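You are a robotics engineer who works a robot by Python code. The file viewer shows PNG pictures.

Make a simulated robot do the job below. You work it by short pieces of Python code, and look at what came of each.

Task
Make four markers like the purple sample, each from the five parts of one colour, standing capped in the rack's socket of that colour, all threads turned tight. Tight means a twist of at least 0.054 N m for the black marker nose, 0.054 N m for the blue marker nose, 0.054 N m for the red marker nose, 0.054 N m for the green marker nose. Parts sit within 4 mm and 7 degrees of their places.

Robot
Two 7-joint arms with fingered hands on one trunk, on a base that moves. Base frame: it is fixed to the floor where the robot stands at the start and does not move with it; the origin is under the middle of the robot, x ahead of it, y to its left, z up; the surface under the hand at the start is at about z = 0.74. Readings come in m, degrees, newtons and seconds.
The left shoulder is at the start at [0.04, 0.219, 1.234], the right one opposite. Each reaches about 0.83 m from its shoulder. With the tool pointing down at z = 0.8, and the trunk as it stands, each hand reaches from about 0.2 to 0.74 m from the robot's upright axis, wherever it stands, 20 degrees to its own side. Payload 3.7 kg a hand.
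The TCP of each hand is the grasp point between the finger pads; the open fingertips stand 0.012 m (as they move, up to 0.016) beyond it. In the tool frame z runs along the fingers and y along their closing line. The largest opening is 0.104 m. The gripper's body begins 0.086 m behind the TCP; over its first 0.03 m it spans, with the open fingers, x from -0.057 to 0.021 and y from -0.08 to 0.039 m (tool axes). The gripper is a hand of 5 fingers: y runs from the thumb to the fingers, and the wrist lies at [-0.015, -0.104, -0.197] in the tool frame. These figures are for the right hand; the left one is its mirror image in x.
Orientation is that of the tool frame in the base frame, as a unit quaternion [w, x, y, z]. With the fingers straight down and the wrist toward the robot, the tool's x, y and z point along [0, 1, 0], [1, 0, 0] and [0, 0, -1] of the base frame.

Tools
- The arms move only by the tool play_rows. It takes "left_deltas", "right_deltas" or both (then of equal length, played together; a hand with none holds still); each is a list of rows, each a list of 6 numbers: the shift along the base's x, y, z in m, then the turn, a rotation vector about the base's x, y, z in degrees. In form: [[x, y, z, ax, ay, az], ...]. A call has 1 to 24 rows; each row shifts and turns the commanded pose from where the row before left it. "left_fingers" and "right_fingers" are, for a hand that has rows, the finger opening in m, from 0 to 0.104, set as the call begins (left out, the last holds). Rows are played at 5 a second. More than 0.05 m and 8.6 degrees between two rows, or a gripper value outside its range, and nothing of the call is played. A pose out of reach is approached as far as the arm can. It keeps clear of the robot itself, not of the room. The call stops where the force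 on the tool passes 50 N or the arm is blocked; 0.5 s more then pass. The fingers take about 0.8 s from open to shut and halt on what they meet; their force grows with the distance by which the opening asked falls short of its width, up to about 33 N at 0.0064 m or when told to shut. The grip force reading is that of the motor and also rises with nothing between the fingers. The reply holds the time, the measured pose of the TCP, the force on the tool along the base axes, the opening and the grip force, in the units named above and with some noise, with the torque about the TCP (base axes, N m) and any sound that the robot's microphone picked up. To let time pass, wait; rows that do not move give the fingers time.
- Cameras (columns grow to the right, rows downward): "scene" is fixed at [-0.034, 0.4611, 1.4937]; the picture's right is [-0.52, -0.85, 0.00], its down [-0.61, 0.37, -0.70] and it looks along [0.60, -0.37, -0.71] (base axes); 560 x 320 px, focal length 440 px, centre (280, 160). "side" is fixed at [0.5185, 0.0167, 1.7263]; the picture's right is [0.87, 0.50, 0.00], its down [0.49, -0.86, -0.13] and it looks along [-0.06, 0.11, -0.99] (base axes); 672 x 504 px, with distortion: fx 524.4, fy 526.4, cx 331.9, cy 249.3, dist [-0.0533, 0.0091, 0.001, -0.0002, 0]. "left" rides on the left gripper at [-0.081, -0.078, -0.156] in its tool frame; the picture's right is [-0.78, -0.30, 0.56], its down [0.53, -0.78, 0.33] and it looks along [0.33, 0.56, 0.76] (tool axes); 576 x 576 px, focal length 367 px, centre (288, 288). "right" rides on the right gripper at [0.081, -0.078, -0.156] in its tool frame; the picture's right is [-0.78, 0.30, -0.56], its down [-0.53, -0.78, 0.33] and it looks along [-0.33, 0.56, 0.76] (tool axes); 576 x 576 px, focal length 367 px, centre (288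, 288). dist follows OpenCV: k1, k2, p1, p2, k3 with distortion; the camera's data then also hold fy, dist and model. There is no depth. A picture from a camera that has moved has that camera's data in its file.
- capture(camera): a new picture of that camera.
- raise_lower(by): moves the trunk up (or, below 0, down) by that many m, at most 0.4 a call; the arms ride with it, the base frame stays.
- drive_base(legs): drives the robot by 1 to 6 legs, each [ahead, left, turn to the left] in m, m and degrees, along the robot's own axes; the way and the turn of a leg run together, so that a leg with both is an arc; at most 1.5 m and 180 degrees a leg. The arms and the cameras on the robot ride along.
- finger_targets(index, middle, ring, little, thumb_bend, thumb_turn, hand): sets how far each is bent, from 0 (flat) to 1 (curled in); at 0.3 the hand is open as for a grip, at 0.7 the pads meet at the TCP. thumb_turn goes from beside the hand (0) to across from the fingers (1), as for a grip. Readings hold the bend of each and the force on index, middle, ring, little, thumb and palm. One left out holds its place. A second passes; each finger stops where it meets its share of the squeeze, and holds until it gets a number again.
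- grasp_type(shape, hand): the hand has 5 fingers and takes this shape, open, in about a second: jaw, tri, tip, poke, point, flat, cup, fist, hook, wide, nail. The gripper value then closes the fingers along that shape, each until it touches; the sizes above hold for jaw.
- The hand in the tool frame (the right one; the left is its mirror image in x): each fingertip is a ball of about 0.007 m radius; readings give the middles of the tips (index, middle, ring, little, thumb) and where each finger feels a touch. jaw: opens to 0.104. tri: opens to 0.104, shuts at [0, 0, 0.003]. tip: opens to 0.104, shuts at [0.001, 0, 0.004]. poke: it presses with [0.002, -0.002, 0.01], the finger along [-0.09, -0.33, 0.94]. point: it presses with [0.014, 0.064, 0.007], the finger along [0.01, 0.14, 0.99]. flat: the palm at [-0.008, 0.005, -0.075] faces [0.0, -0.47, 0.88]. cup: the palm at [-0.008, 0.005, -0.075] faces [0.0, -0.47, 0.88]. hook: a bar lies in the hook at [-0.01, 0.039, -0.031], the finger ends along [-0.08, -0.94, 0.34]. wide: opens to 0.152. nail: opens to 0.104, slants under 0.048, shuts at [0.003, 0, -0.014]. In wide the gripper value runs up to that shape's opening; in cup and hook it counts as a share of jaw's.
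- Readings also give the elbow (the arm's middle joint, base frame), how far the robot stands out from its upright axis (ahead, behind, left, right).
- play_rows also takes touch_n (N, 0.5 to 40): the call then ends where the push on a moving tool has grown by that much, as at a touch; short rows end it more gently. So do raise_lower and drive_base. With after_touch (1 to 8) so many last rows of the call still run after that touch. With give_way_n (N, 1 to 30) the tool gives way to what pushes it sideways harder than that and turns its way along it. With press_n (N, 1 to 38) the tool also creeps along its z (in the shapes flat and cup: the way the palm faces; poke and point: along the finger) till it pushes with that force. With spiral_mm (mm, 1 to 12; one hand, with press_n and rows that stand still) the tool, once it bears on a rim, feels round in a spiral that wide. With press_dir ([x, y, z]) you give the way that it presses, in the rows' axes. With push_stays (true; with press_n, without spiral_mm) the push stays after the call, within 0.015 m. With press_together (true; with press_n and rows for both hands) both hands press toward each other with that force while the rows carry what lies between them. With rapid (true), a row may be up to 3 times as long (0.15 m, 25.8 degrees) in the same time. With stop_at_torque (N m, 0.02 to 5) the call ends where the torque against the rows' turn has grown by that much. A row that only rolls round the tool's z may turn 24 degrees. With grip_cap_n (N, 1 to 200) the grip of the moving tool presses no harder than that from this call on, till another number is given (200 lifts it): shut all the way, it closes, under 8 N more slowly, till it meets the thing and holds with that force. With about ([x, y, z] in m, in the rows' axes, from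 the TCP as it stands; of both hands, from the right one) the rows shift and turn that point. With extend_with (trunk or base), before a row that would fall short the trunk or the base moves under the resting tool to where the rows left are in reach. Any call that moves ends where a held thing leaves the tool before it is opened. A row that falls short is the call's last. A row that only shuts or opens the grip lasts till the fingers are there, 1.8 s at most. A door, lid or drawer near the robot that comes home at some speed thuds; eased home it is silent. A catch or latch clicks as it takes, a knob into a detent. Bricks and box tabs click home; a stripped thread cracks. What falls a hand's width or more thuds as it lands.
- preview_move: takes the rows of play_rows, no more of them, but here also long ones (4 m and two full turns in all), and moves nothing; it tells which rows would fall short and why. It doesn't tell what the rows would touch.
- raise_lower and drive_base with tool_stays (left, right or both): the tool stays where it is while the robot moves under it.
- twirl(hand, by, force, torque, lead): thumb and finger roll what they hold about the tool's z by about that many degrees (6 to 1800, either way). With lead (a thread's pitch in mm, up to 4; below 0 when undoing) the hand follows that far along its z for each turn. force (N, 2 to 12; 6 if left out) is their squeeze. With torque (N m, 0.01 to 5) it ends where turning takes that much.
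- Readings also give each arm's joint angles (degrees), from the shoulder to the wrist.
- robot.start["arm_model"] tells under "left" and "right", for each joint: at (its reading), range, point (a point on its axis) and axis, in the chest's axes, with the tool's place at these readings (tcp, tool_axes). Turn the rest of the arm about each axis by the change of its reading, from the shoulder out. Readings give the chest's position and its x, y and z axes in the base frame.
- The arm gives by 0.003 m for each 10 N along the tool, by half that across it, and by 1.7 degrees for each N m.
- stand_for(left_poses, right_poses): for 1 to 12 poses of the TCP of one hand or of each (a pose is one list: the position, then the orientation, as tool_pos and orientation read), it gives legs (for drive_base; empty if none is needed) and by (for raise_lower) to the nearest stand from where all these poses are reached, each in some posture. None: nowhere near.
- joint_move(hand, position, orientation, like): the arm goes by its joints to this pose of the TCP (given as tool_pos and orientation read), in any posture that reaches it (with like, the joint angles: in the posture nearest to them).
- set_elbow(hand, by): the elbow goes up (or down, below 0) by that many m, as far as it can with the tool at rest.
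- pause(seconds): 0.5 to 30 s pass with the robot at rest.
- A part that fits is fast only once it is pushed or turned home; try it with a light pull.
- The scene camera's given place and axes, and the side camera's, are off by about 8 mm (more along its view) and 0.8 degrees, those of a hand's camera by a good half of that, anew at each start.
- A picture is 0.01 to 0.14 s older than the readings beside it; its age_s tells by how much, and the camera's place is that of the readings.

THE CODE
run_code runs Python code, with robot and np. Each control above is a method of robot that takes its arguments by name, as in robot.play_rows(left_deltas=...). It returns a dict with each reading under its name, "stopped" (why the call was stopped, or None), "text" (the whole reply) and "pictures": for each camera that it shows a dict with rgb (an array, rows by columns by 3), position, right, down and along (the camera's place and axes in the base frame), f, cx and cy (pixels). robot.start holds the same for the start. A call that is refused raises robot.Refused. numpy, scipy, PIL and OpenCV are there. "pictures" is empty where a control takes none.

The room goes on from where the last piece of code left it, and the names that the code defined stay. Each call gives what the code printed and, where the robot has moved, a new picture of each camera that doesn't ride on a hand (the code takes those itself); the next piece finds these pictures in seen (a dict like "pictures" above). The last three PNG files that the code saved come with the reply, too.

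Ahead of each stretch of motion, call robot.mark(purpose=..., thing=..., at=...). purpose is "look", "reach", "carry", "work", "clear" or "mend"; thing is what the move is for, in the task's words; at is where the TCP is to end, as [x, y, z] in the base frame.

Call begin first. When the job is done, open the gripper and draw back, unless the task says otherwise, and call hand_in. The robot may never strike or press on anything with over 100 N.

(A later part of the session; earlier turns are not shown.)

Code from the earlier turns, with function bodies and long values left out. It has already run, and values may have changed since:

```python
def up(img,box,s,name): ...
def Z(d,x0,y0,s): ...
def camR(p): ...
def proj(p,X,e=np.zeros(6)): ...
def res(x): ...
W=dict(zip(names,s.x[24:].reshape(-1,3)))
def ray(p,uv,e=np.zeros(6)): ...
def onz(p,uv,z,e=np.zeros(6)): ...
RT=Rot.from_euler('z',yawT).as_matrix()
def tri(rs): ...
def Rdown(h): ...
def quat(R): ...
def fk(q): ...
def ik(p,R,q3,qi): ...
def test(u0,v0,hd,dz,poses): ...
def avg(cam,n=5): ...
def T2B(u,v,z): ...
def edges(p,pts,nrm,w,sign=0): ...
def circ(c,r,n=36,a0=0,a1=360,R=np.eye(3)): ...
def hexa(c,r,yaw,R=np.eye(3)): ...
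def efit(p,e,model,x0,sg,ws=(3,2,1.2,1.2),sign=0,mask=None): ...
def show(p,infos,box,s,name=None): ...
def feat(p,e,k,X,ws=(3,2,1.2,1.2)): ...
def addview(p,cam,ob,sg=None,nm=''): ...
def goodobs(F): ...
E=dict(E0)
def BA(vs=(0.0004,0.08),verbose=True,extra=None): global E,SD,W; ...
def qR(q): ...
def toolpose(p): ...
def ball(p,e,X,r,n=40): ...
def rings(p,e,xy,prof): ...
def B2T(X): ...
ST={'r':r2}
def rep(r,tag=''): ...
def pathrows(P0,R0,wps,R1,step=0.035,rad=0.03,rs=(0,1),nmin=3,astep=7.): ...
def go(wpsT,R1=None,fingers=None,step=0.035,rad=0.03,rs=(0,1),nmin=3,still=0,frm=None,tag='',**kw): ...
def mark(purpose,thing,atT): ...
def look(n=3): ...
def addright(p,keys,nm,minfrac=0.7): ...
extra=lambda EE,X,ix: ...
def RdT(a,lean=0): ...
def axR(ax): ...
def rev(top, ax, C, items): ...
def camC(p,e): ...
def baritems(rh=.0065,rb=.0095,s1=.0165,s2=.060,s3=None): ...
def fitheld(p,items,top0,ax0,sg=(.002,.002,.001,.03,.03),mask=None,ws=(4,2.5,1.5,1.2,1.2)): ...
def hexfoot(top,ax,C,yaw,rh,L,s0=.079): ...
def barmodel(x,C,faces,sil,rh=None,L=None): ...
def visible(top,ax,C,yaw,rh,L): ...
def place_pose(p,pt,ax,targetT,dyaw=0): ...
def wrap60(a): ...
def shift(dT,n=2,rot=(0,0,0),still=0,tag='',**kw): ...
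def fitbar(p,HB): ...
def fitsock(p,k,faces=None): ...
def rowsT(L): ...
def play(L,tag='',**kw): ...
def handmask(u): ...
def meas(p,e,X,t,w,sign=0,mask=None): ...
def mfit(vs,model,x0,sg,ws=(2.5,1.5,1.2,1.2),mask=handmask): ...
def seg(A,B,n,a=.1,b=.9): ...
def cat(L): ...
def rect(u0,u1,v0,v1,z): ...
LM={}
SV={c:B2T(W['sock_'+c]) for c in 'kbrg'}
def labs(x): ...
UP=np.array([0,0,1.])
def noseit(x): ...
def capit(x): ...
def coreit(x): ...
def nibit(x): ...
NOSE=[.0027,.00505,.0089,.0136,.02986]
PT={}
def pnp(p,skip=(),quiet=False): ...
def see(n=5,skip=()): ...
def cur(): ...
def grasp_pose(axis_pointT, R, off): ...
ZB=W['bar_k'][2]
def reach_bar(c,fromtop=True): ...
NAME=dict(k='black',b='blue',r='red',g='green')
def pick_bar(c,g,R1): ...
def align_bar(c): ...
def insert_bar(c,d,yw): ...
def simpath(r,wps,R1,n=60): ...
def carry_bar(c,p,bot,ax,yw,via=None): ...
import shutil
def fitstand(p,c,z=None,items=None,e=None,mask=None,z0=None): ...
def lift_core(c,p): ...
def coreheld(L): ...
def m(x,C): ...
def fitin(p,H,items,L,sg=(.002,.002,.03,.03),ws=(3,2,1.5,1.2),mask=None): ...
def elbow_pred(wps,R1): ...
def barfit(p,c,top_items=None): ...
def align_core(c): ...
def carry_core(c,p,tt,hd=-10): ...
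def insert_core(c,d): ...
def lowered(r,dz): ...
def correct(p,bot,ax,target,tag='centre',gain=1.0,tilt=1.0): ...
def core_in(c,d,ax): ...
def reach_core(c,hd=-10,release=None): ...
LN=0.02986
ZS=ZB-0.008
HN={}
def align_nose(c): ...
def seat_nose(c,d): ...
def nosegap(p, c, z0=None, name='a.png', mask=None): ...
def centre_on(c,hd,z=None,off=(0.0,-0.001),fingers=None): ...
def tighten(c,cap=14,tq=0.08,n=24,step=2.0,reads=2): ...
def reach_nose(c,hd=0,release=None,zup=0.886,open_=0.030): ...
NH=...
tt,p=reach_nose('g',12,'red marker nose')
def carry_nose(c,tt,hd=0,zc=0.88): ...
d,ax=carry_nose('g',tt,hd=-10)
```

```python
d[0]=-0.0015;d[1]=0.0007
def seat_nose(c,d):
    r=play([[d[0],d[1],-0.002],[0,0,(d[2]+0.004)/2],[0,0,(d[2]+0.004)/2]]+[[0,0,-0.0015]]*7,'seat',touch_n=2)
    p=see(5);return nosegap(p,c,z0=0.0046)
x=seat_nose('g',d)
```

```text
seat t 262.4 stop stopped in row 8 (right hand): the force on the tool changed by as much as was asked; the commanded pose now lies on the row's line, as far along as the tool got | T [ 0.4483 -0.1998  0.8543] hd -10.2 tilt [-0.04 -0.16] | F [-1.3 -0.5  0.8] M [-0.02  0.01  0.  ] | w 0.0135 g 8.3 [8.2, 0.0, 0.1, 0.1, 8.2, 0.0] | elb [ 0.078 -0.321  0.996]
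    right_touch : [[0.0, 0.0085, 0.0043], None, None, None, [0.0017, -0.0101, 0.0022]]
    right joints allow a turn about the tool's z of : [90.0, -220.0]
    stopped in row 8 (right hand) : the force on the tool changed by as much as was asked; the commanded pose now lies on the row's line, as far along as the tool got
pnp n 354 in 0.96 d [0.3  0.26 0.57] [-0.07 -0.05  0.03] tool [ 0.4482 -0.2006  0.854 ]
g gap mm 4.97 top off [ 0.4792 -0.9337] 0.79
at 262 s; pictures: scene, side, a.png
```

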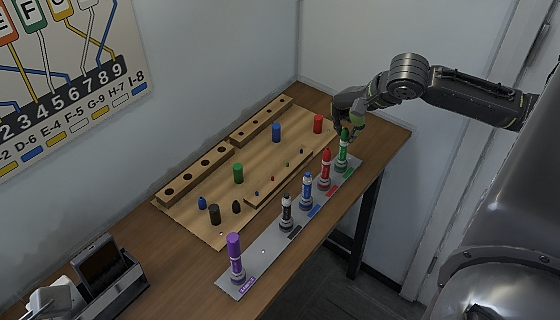

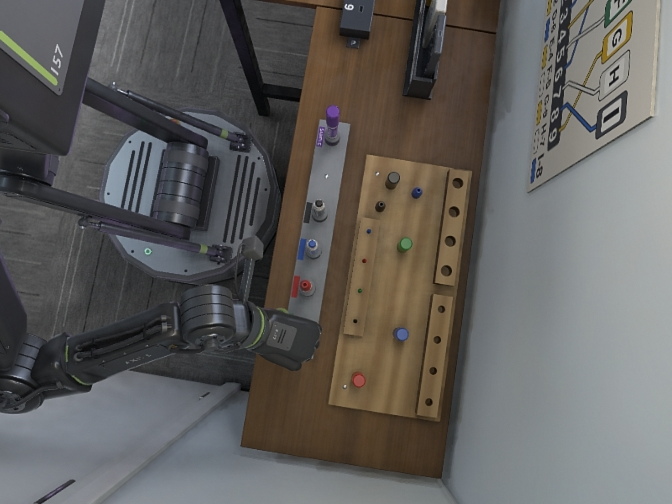

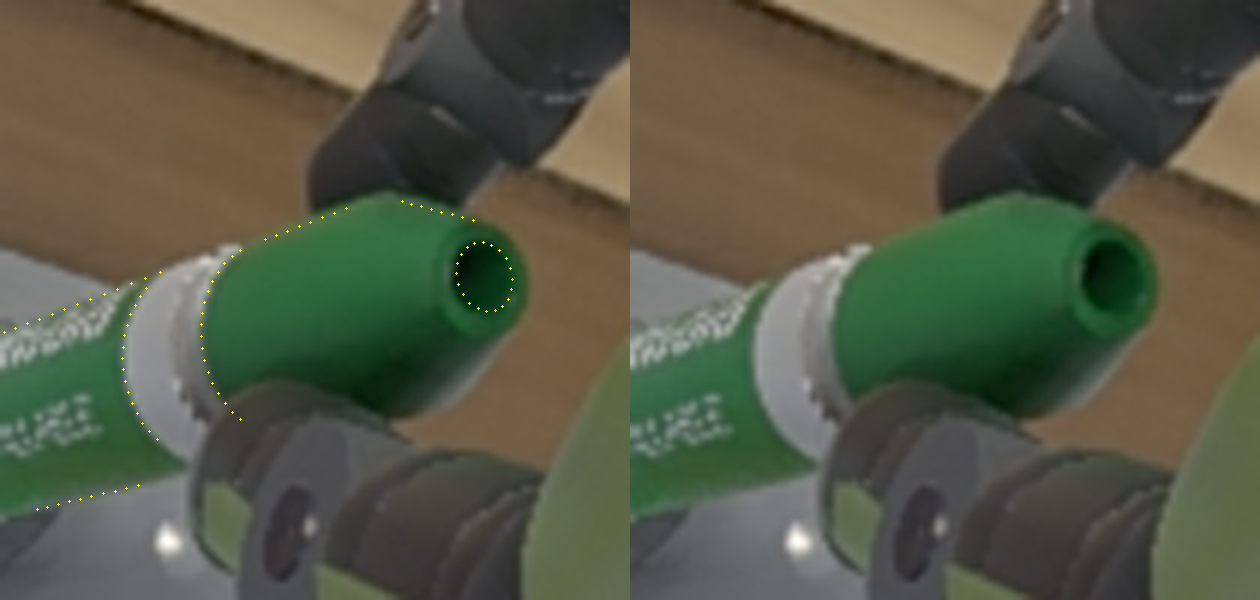

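```python
def rundown(c,by):
    mark('work',NAME[c]+' marker nose',B2T(cur()[0])-[0,0,by/360*0.002])
    r=rep(robot.twirl(hand='right',by=by,force=6,torque=0.08,lead=2.0),'twirl')
    p=see(5);x=nosegap(p,c);t,R=toolpose(p);print('axis in tool',R.T@(np.array([*W['sock_'+c][:2],t[2]-0.0035])-t));return x
x=rundown('g',820)
```

```text
twirl t 302.2 stop None | T [ 0.4484 -0.2006  0.849 ] hd -10.3 tilt [-0.04 -0.16] | F [0.8 0.4 0.8] M [-0.   -0.01 -0.01] | w 0.0189 g 0.1 [0.0, 0.0, 0.0, 0.0, 0.1, 0.1] | elb [ 0.08  -0.321  0.994]
    fingers rolled : 824.0
    strokes : 20
pnp n 348 in 0.96 d [ 0.24  0.06 -0.29] [-0.05 -0.01 -0.01] tool [ 0.4473 -0.2009  0.8492]
g gap mm 0.05 top off [0.1717 0.0616] 0.87
axis in tool [ 0.0005 -0.0007  0.0035]
at 302 s; pictures: scene, side, a.png
```

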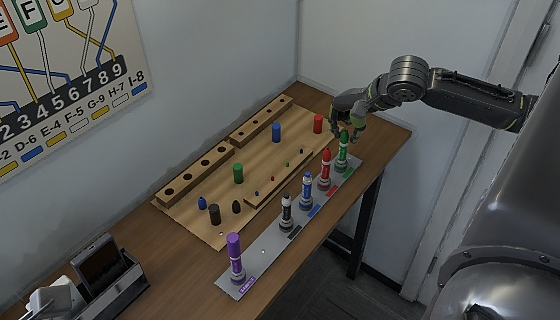

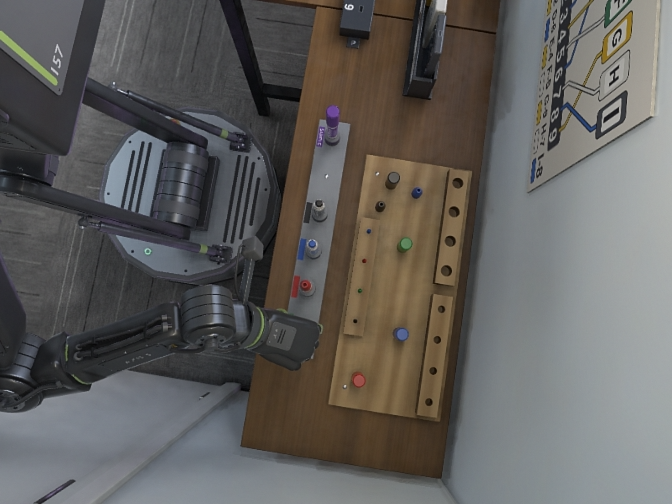

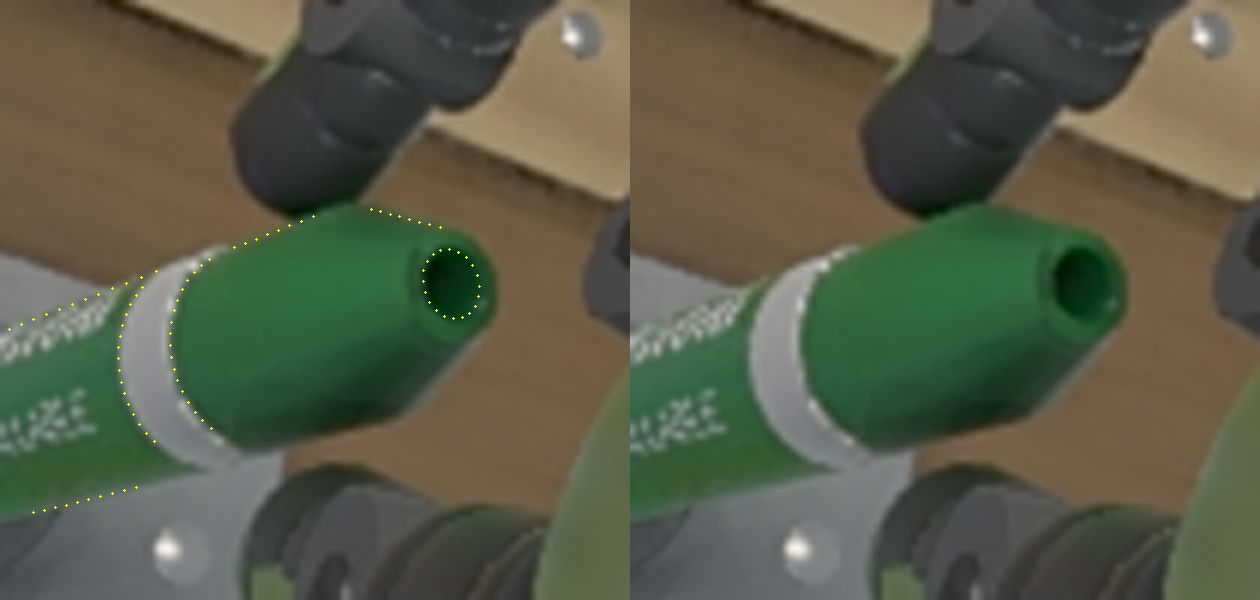

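```python
tt,p=reach_nose('b',33,'green marker nose')
```

```text
reach t 306.4 stop None | T [0.6218 0.0802 0.7884] hd 33.4 tilt [ 0.11 -0.23] | F [ 0.8 -0.3  0.8] M [-0.   -0.03 -0.01] | w 0.0287 g 0.0 [0.0, 0.0, 0.0, 0.0, 0.0, 0.1] | elb [ 0.287 -0.138  0.993]
    right joints allow a turn about the tool's z of : [80.0, -50.0]
pnp n 170 in 0.86 d [-0.75 -0.38  0.23] [-0.14 -0.   -0.  ] tool [0.6197 0.0811 0.7896]
left [ 0.0009 -0.0016 -0.0301]
down t 307.5 stop None | T [0.6203 0.0791 0.76  ] hd 33.4 tilt [ 0.11 -0.23] | F [-0.2  0.7 -0.5] M [-0.01  0.03  0.02] | w 0.0287 g 0.0 [0.1, 0.0, 0.1, 0.0, 0.1, 0.1] | elb [ 0.284 -0.132  0.992]
    right joints allow a turn about the tool's z of : [70.0, -40.0]
pnp n 121 in 0.69 d [-0.98 -0.89  0.4 ] [ 0.03 -0.01 -0.03] tool [0.6208 0.0792 0.76  ]
top in tool [ 0.0001 -0.0009 -0.0148] [-0.0004, 0.0224, 0.0042] [-0.0005, -0.0232, 0.0031]
at 308 s; pictures: scene, side, a.png
```

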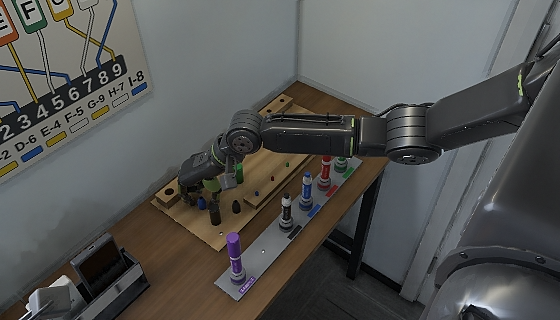

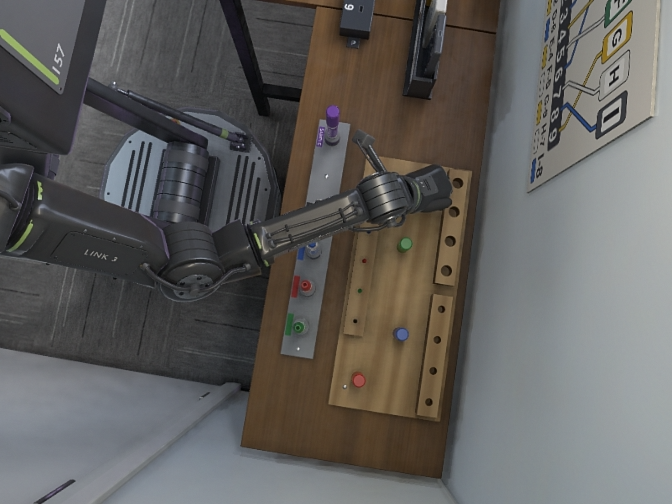

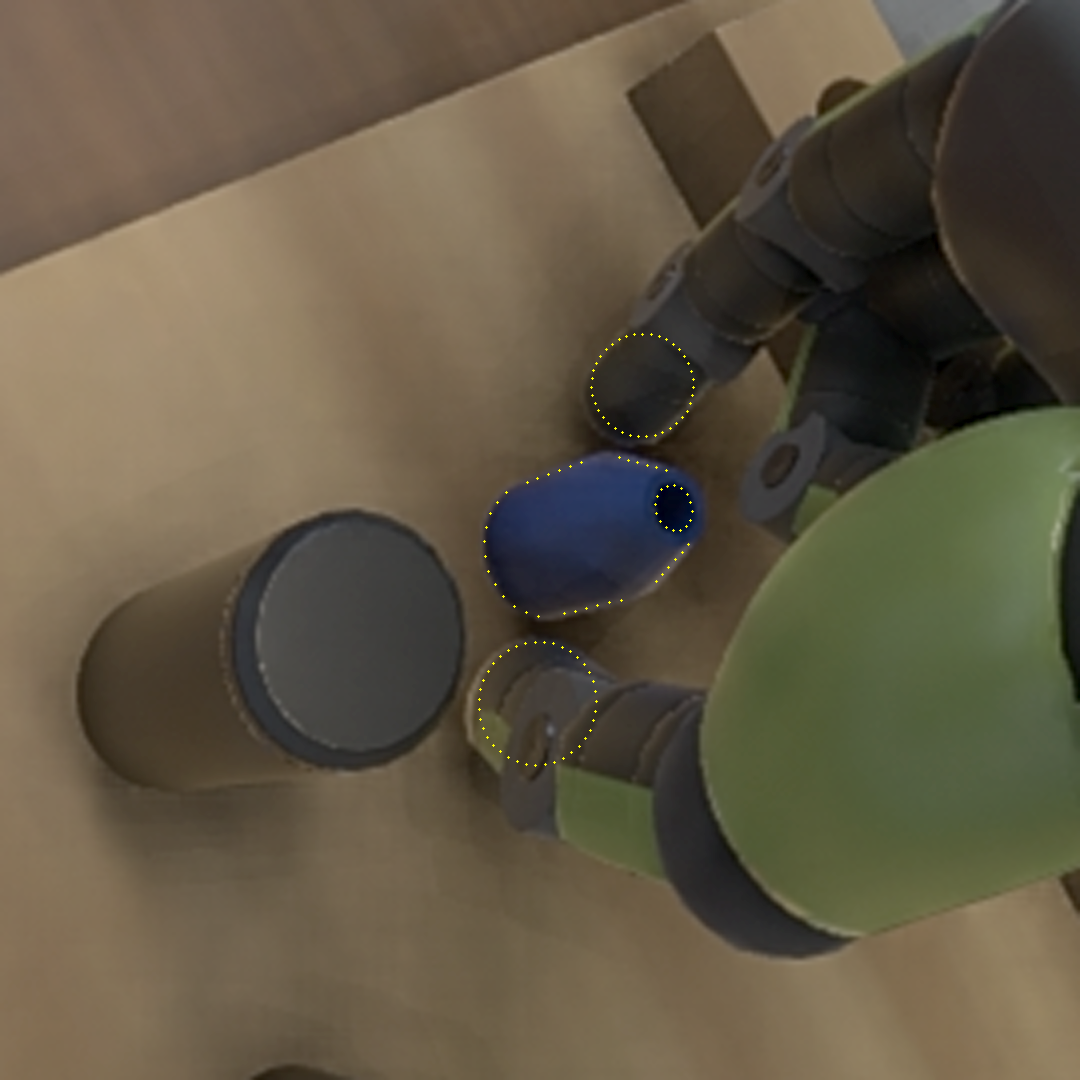

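```python
d,ax=carry_nose('b',tt,hd=0)
shutil.copy('a.png','b.png')
assert np.hypot(*d[:2])<0.003
x=seat_nose('b',d)
```

```text
grip t 309.2 stop None | T [0.6202 0.079  0.76  ] hd 33.4 tilt [ 0.09 -0.07] | F [-0.3  0.6  0.3] M [ 0.06 -0.01 -0.02] | w 0.0126 g 7.8 [7.3, 0.0, 0.0, 0.1, 7.5, 0.0] | elb [ 0.283 -0.132  0.991]
    right_touch : [[0.0006, 0.0087, 0.0038], None, None, None, [-0.0005, -0.0086, 0.0031]]
    right joints allow a turn about the tool's z of : [70.0, -40.0]
[0.0005, 0.0134, 0.0045] [0.0005, -0.0131, 0.0031]
pnp n 111 in 0.77 d [-0.03 -0.23  0.08] [-0.05  0.05  0.02] tool [0.6201 0.0803 0.76  ]
held: top [ -0.4943   0.1711 -14.8262] tilt [1.23 0.25] bot [0.6198 0.0799 0.745 ] 0.78 0.3
elbow will be [ 0.146 -0.205  0.938] min v -0.207 q [   9.   20.  -29.  123.   -7. -100.   51.]
carry t 312.2 stop None | T [ 0.4482 -0.0596  0.8649] hd -0.4 tilt [0.03 0.16] | F [ 0.8  0.2 -0.7] M [-0.01 -0.01 -0.03] | w 0.0141 g 8.2 [7.5, 0.1, 0.0, 0.0, 7.3, 0.0] | elb [ 0.137 -0.258  0.959]
    right_touch : [[0.0011, 0.0089, 0.0028], None, None, None, [-0.0001, -0.0085, 0.0025]]
    right joints allow a turn about the tool's z of : [70.0, -240.0]
aim [ 0.4467 -0.06    0.8648]
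pnp n 473 in 1.00 d [-0.71  0.39 -0.26] [-0.16  0.    0.04] tool [ 0.448  -0.0606  0.8647]
held: top [  0.3871   1.2291 -14.8262] tilt [ 2.56 -0.75] bot [ 0.4479 -0.0599  0.8497] 0.76 0.27
b top-socket [-0.0858 -0.1164 74.2147] foot [-0.1596 -0.1395] 0.93
to neck [-1.6704 -0.3963 -8.9719]
seat t 314.1 stop stopped in row 7 (right hand): the force on the tool changed by as much as was asked; the commanded pose now lies on the row's line, as far along as the tool got | T [ 0.4464 -0.0607  0.8565] hd -0.4 tilt [-0.16  0.03] | F [-0.3 -0.5  0.6] M [ 0.01  0.03 -0.02] | w 0.0148 g 8.3 [7.7, 0.0, 0.1, 0.1, 7.6, 0.0] | elb [ 0.13  -0.257  0.954]
    right_touch : [[0.0012, 0.0086, 0.0045], None, None, None, [0.0001, -0.0086, 0.0033]]
    right joints allow a turn about the tool's z of : [70.0, -240.0]
    stopped in row 7 (right hand) : the force on the tool changed by as much as was asked; the commanded pose now lies on the row's line, as far along as the tool got
pnp n 471 in 0.98 d [-1.09  0.31  0.75] [-0.05  0.04 -0.03] tool [ 0.4461 -0.0611  0.8556]
b gap mm 8.63 top off [-0.3586 -0.261 ] 0.74
at 314 s; pictures: scene, side, b.png, a.png
```

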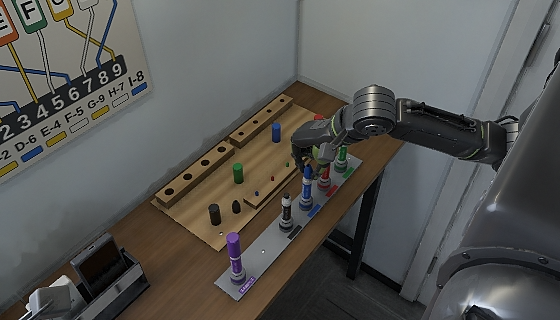

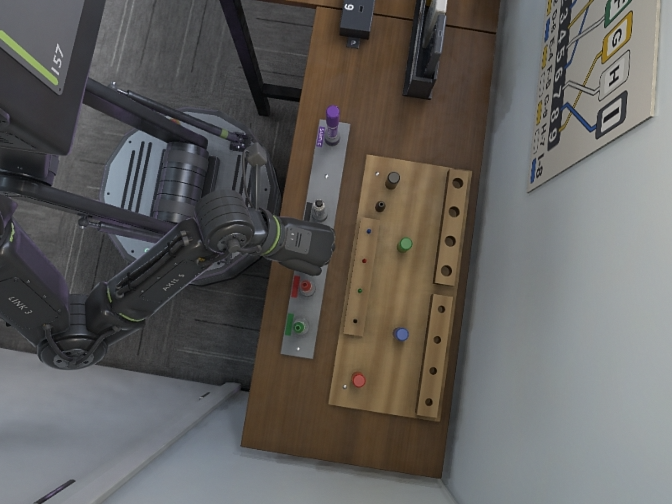

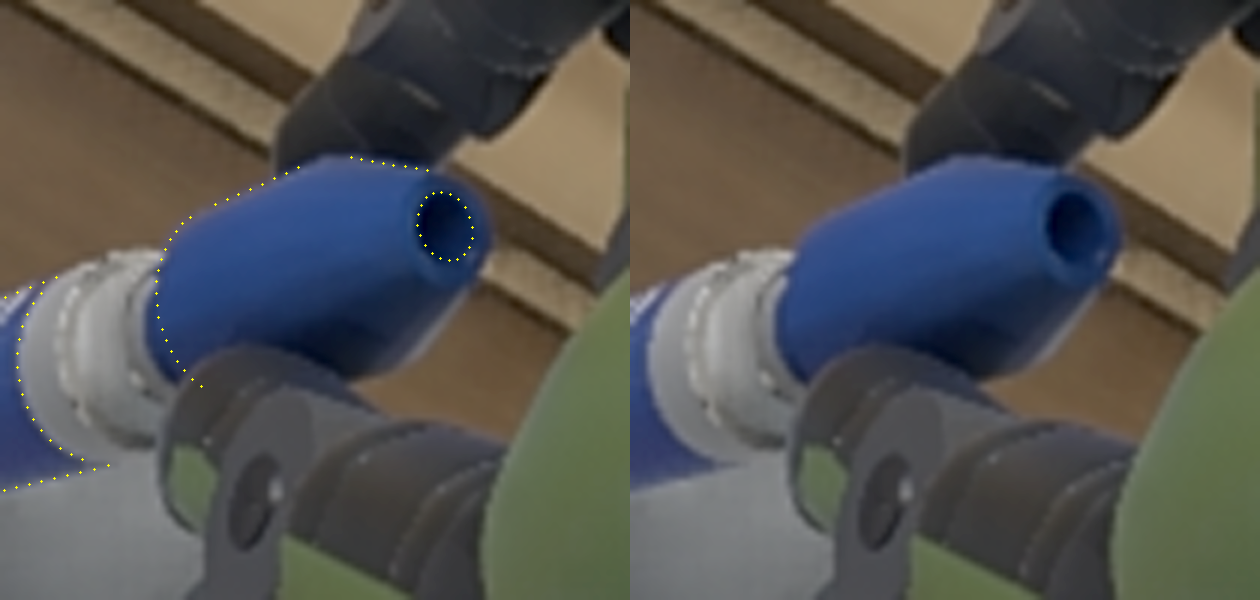

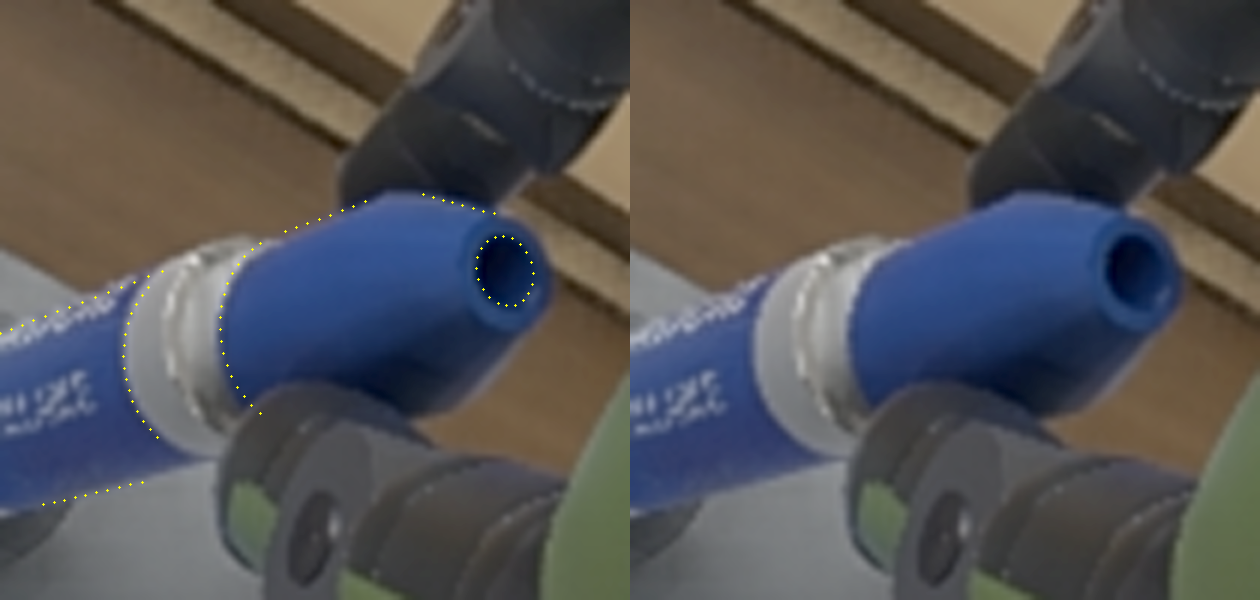

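```python
for g0 in range(2):
    d,ax=align_nose('b')
p=ST['p'];show(p,[],(240,325,320,400),14,'b.png');
```

```text
pnp n 471 in 0.98 d [-1.08  0.3   0.74] [-0.05  0.04 -0.03] tool [ 0.4461 -0.0611  0.8556]
held: top [  0.0441   0.3344 -14.8262] tilt [ 1.23 -0.5 ] bot [ 0.4458 -0.0608  0.8405] 0.74 0.32
b top-socket [ 0.3111  0.2659 74.2147] foot [-0.1079  0.0467] 0.92
to neck [0.8321 0.8996 0.2227]
pnp n 471 in 0.98 d [-1.08  0.29  0.74] [-0.05  0.03 -0.03] tool [ 0.4461 -0.0611  0.8556]
held: top [  0.0446   0.2827 -14.8262] tilt [ 1.22 -0.56] bot [ 0.4457 -0.0608  0.8406] 0.74 0.31
b top-socket [ 0.3301  0.2699 74.2148] foot [-0.1111  0.0458] 0.92
to neck [0.8962 0.872  0.218 ]
at 314 s; pictures: a.png, b.png
```

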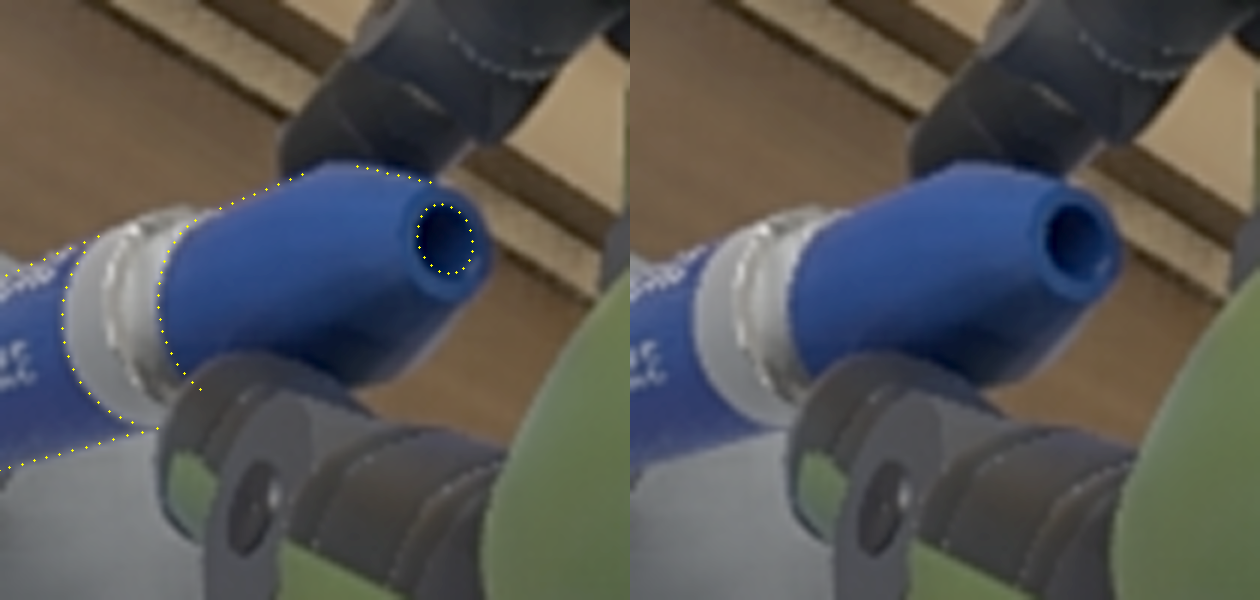

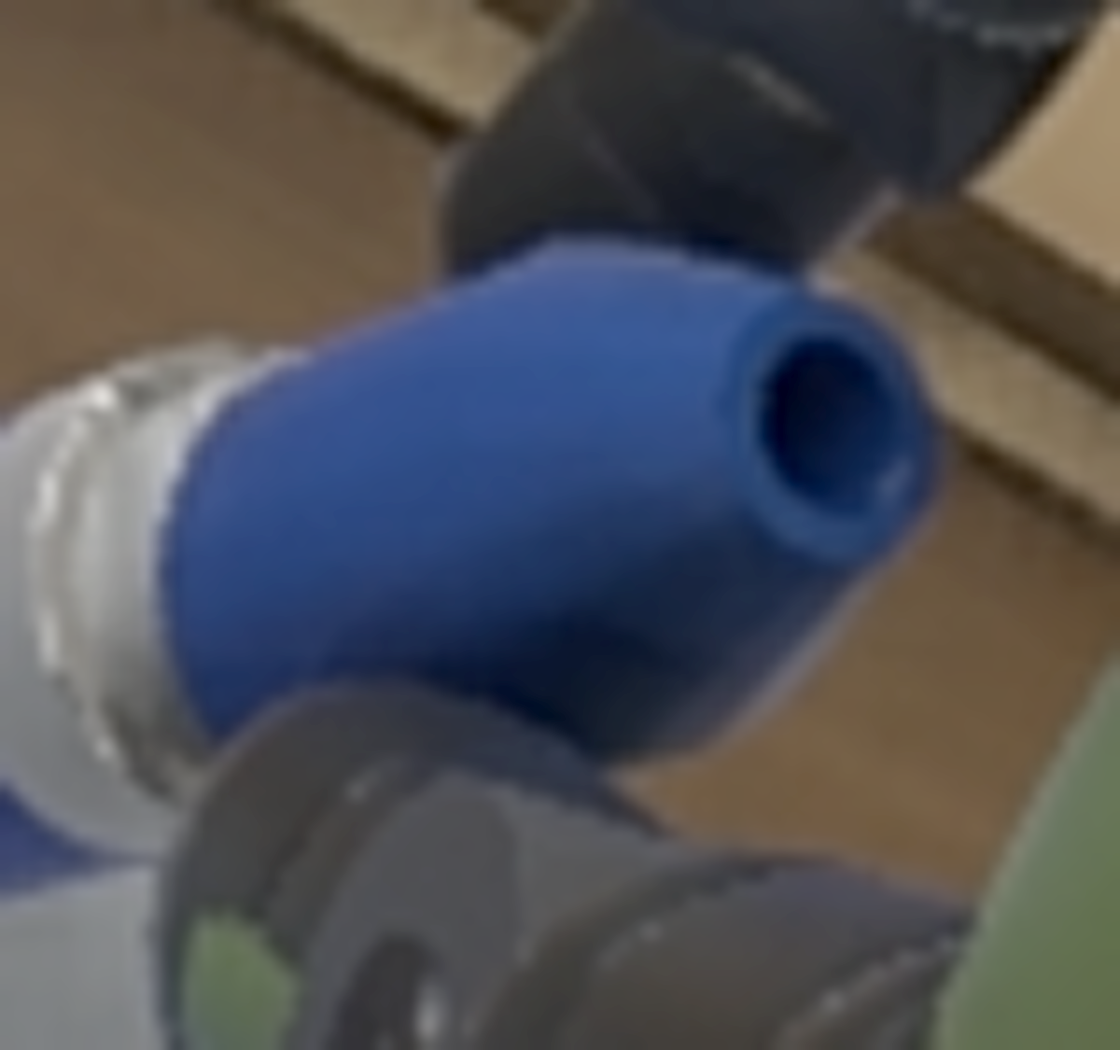

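```python
mark('work','blue marker nose',[0.4469,-0.0603,0.852])
r=play([[0.0008,0.0008,0.0006],[0,0,0]]+[[0,0,-0.0015]]*6,'seat',touch_n=2)
p=see(5);x=nosegap(p,'b',z0=B2T(toolpose(p)[0])[2]-0.0150-ZS)
```

```text
seat t 315.6 stop stopped in row 5 (right hand): the force on the tool changed by as much as was asked; the commanded pose now lies on the row's line, as far along as the tool got | T [ 0.4466 -0.0596  0.8549] hd -0.4 tilt [-0.16  0.03] | F [ 0.3 -0.2  0.5] M [-0.03 -0.07  0.  ] | w 0.0148 g 7.9 [7.8, 0.1, 0.0, 0.1, 7.6, 0.1] | elb [ 0.131 -0.254  0.954]
    right_touch : [[0.0007, 0.0079, 0.004], None, None, None, [-0.0004, -0.0107, 0.0026]]
    right joints allow a turn about the tool's z of : [70.0, -240.0]
    stopped in row 5 (right hand) : the force on the tool changed by as much as was asked; the commanded pose now lies on the row's line, as far along as the tool got
pnp n 469 in 0.98 d [ 0.67 -0.28  1.47] [-0.08 -0.   -0.  ] tool [ 0.4471 -0.0599  0.8553]
b gap mm 8.68 top off [-0.038   0.4149] 0.74
at 316 s; pictures: scene, side, a.png
```

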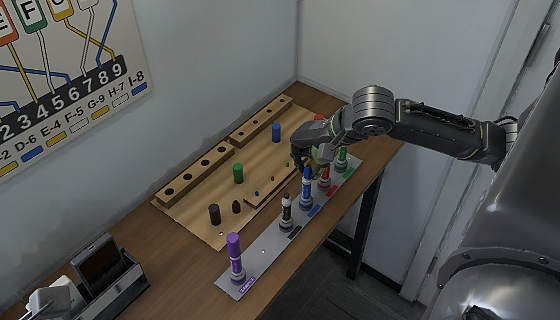

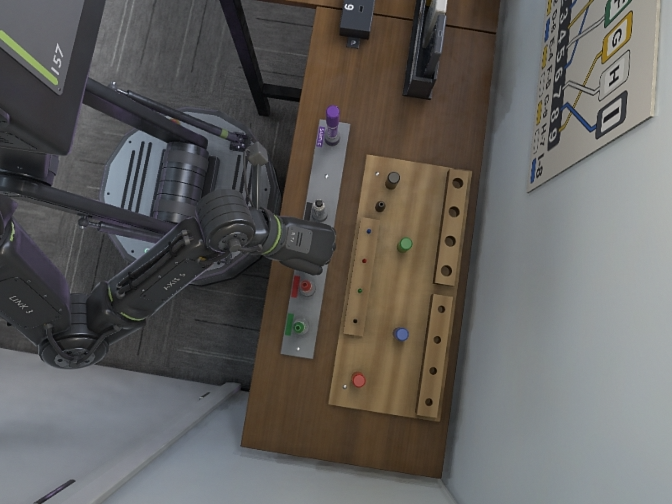

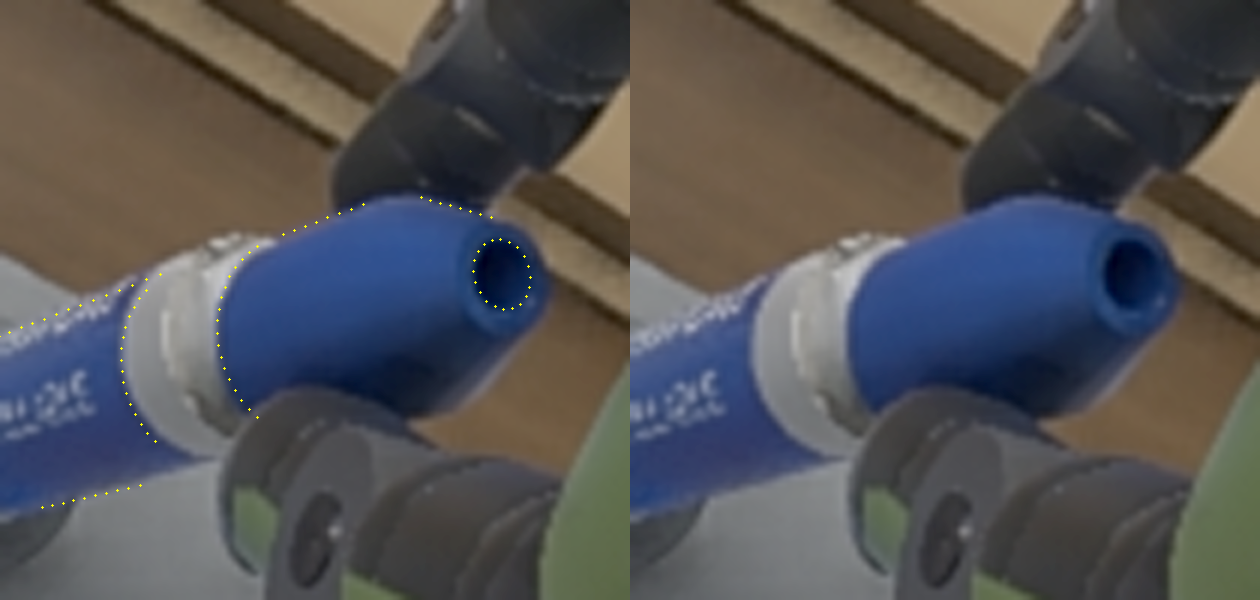

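```python
d,ax=align_nose('b')
mark('mend','blue marker nose',[0.4472,-0.0595,0.858])
r=play([[0,0,0.002],[d[0]*0.5,d[1]*0.5,0.0005]],'lift')
d,ax=align_nose('b');d,ax=align_nose('b');print(r['right_fingertips'][0],r['right_fingertips'][4])
```

```text
pnp n 469 in 0.99 d [ 0.66 -0.26  1.48] [-0.08  0.   -0.  ] tool [ 0.4471 -0.0599  0.8553]
held: top [ -0.5184  -0.4011 -14.8262] tilt [ 0.26 -0.55] bot [ 0.4465 -0.0601  0.8403] 0.89 0.34
b top-socket [ 1.0663  0.9526 74.2148] foot [0.058  0.1722] 0.9
to neck [0.8199 0.9278 0.4831]
lift t 316.6 stop None | T [ 0.4473 -0.0601  0.8587] hd -0.3 tilt [-0.16  0.03] | F [-0.5  0.5 -0.2] M [-0.01  0.01  0.04] | w 0.0148 g 7.9 [7.6, 0.0, 0.0, 0.0, 7.4, 0.1] | elb [ 0.133 -0.253  0.957]
    right_touch : [[0.0004, 0.0084, 0.0041], None, None, None, [-0.0011, -0.0101, 0.0026]]
    right joints allow a turn about the tool's z of : [70.0, -240.0]
pnp n 467 in 0.99 d [-0.39 -0.28  0.35] [-0.04  0.04 -0.08] tool [ 0.4473 -0.0603  0.8579]
held: top [ -0.3707  -0.3797 -14.8262] tilt [ 0.58 -0.45] bot [ 0.4466 -0.0604  0.8429] 0.81 0.3
b top-socket [-0.0651 -0.0562 74.2147] foot [-0.0884 -0.0115] 0.92
to neck [-0.3548  0.1929 -2.1191]
pnp n 467 in 0.98 d [-0.41 -0.28  0.35] [-0.04  0.04 -0.08] tool [ 0.4473 -0.0603  0.8579]
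held: top [ -0.3748  -0.408  -14.8262] tilt [ 0.41 -0.39] bot [ 0.4466 -0.0604  0.8429] 0.8 0.3
b top-socket [-0.069  -0.0487 74.2146] foot [-0.0762  0.0063] 0.92
to neck [-0.4151  0.2304 -2.1098]
[0.0013, 0.0131, 0.0036] [-0.0001, -0.0147, 0.0029]
at 317 s; pictures: scene, side, a.png
```

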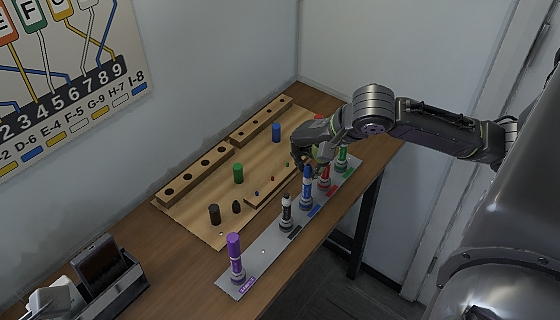

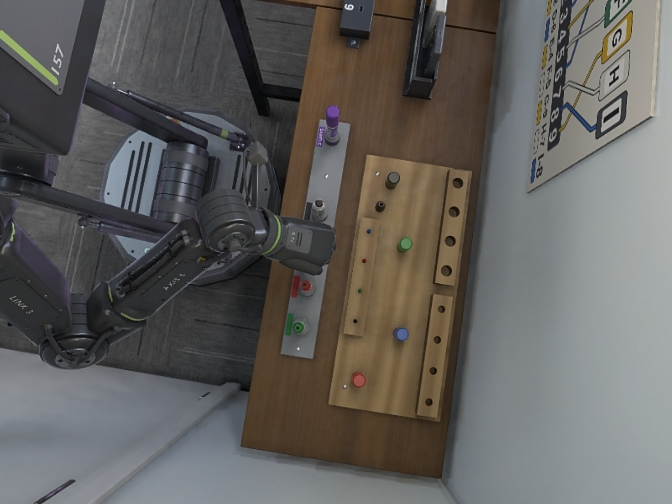

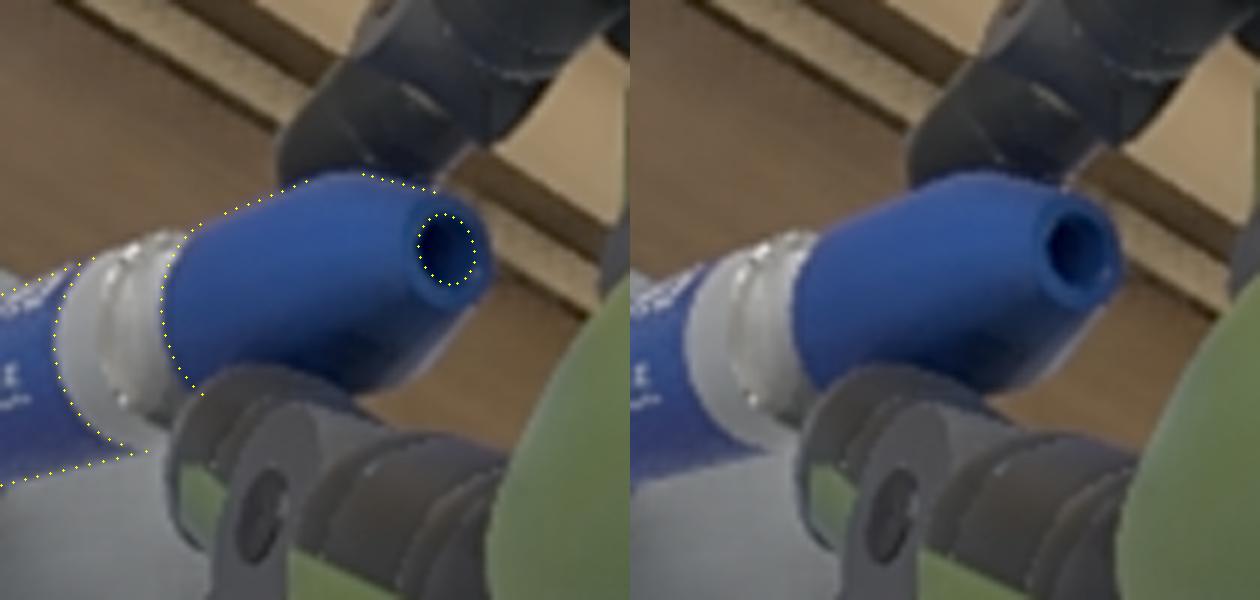

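```python
mark('carry','blue marker nose',[0.4472,-0.0603,0.852])
r=play([[0,0,-0.0015]]*8,'seat',touch_n=2)
p=see(5);x=nosegap(p,'b',z0=B2T(toolpose(p)[0])[2]-0.0150-ZS)
```

```text
seat t 318.4 stop stopped in row 7 (right hand): the force on the tool changed by as much as was asked; the commanded pose now lies on the row's line, as far along as the tool got | T [ 0.4477 -0.0594  0.8513] hd -0.3 tilt [-0.16  0.03] | F [-0.7 -0.8  1. ] M [-0.01  0.    0.01] | w 0.0148 g 8.2 [7.9, 0.0, 0.1, 0.0, 7.9, 0.0] | elb [ 0.131 -0.252  0.954]
    right_touch : [[0.0017, 0.0074, 0.0037], None, None, None, [-0.0006, -0.0102, 0.0032]]
    right joints allow a turn about the tool's z of : [70.0, -240.0]
    stopped in row 7 (right hand) : the force on the tool changed by as much as was asked; the commanded pose now lies on the row's line, as far along as the tool got
pnp n 473 in 0.99 d [ 0.04  0.71 -0.05] [-0.04 -0.04 -0.  ] tool [ 0.4475 -0.0598  0.8519]
b gap mm 4.77 top off [0.18   0.8194] 0.82
at 318 s; pictures: scene, side, a.png
```

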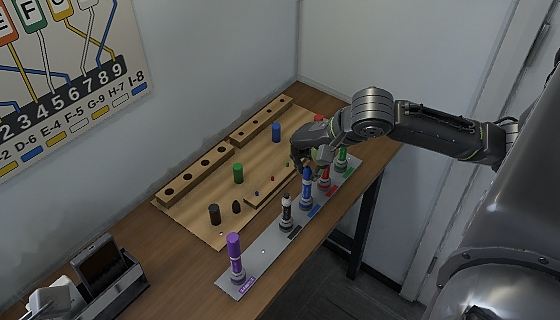

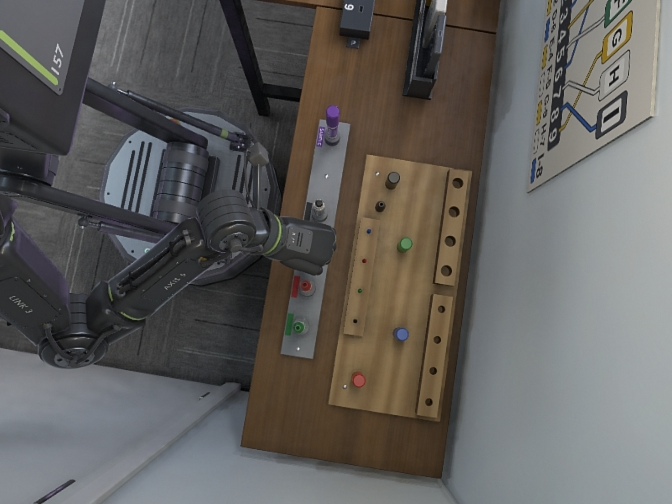

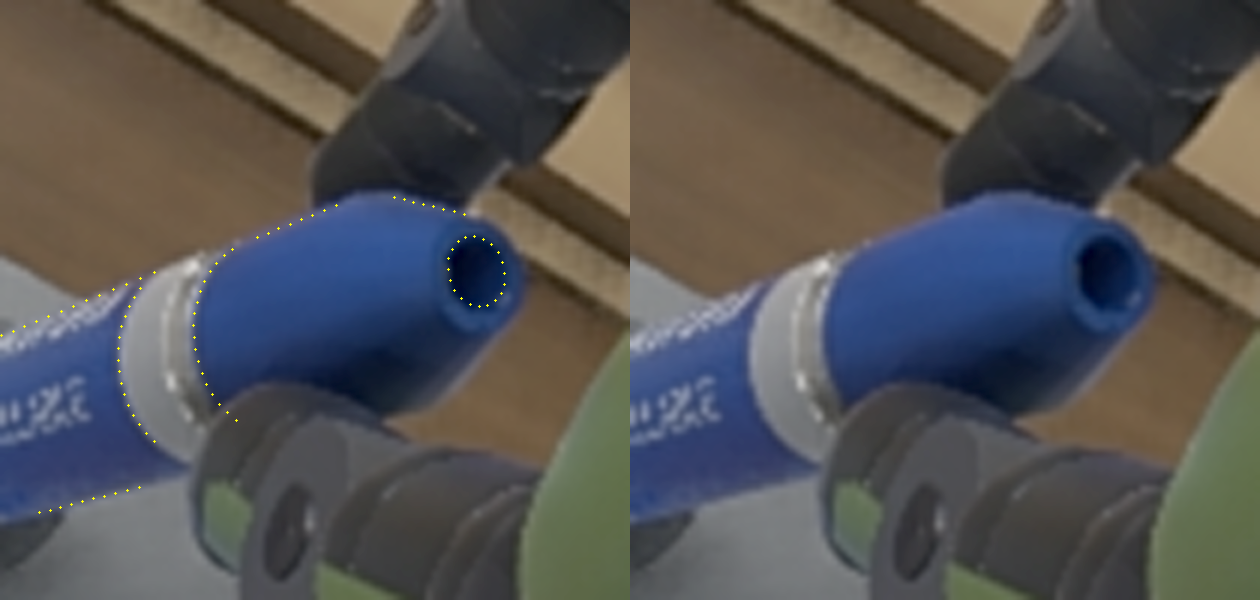

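```python
x=rundown('b',820);shutil.copy('a.png','b.png')
if x[4]<0.00045:
    tt,p=reach_nose('k',12,'blue marker nose')
```

```text
twirl t 364.8 stop the twist at the wrist rose to the torque asked for | T [ 0.4463 -0.0598  0.8473] hd -1.1 tilt [ 0.32 -0.06] | F [-0.1  0.5 -0.2] M [-0.01  0.   -0.02] | w 0.0346 g 0.1 [0.1, 0.0, 0.0, 0.0, 0.0, 0.0] | elb [ 0.125 -0.248  0.951]
    fingers rolled : 801.0
    strokes : 18
pnp n 465 in 0.98 d [-0.07  0.35  0.88] [-0.01 -0.13  0.07] tool [ 0.4464 -0.0604  0.8473]
b gap mm 0.21 top off [0.1243 0.205 ] 0.89
axis in tool [ 0.0002 -0.0001  0.0035]
reach t 367.1 stop None | T [0.5572 0.0422 0.7896] hd 12.2 tilt [-0.56  0.13] | F [0.3 0.6 0.6] M [-0.01  0.06 -0.01] | w 0.029 g 0.1 [0.1, 0.1, 0.1, 0.0, 0.1, 0.0] | elb [ 0.22  -0.165  0.956]
    right joints allow a turn about the tool's z of : [60.0, -110.0]
pnp n 199 in 0.97 d [-0.58 -0.85 -0.04] [-0.04 -0.1   0.04] tool [0.5568 0.0415 0.7896]
left [ 0.      0.0003 -0.0301]
down t 368.1 stop None | T [0.5572 0.0415 0.7593] hd 12.2 tilt [-0.56  0.13] | F [ 0.3 -1.1  0.7] M [-0.02 -0.02 -0.01] | w 0.029 g 0.1 [0.0, 0.0, 0.1, 0.0, 0.0, 0.0] | elb [ 0.215 -0.165  0.951]
    right joints allow a turn about the tool's z of : [60.0, -100.0]
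pnp n 161 in 0.98 d [ 0.45 -0.48 -0.33] [-0.12 -0.03  0.01] tool [0.5563 0.0423 0.7597]
top in tool [-0.0007 -0.0006 -0.0151] [0.0015, 0.0219, 0.0049] [0.0002, -0.0237, 0.0029]
at 368 s; pictures: scene, side, b.png, a.png
```

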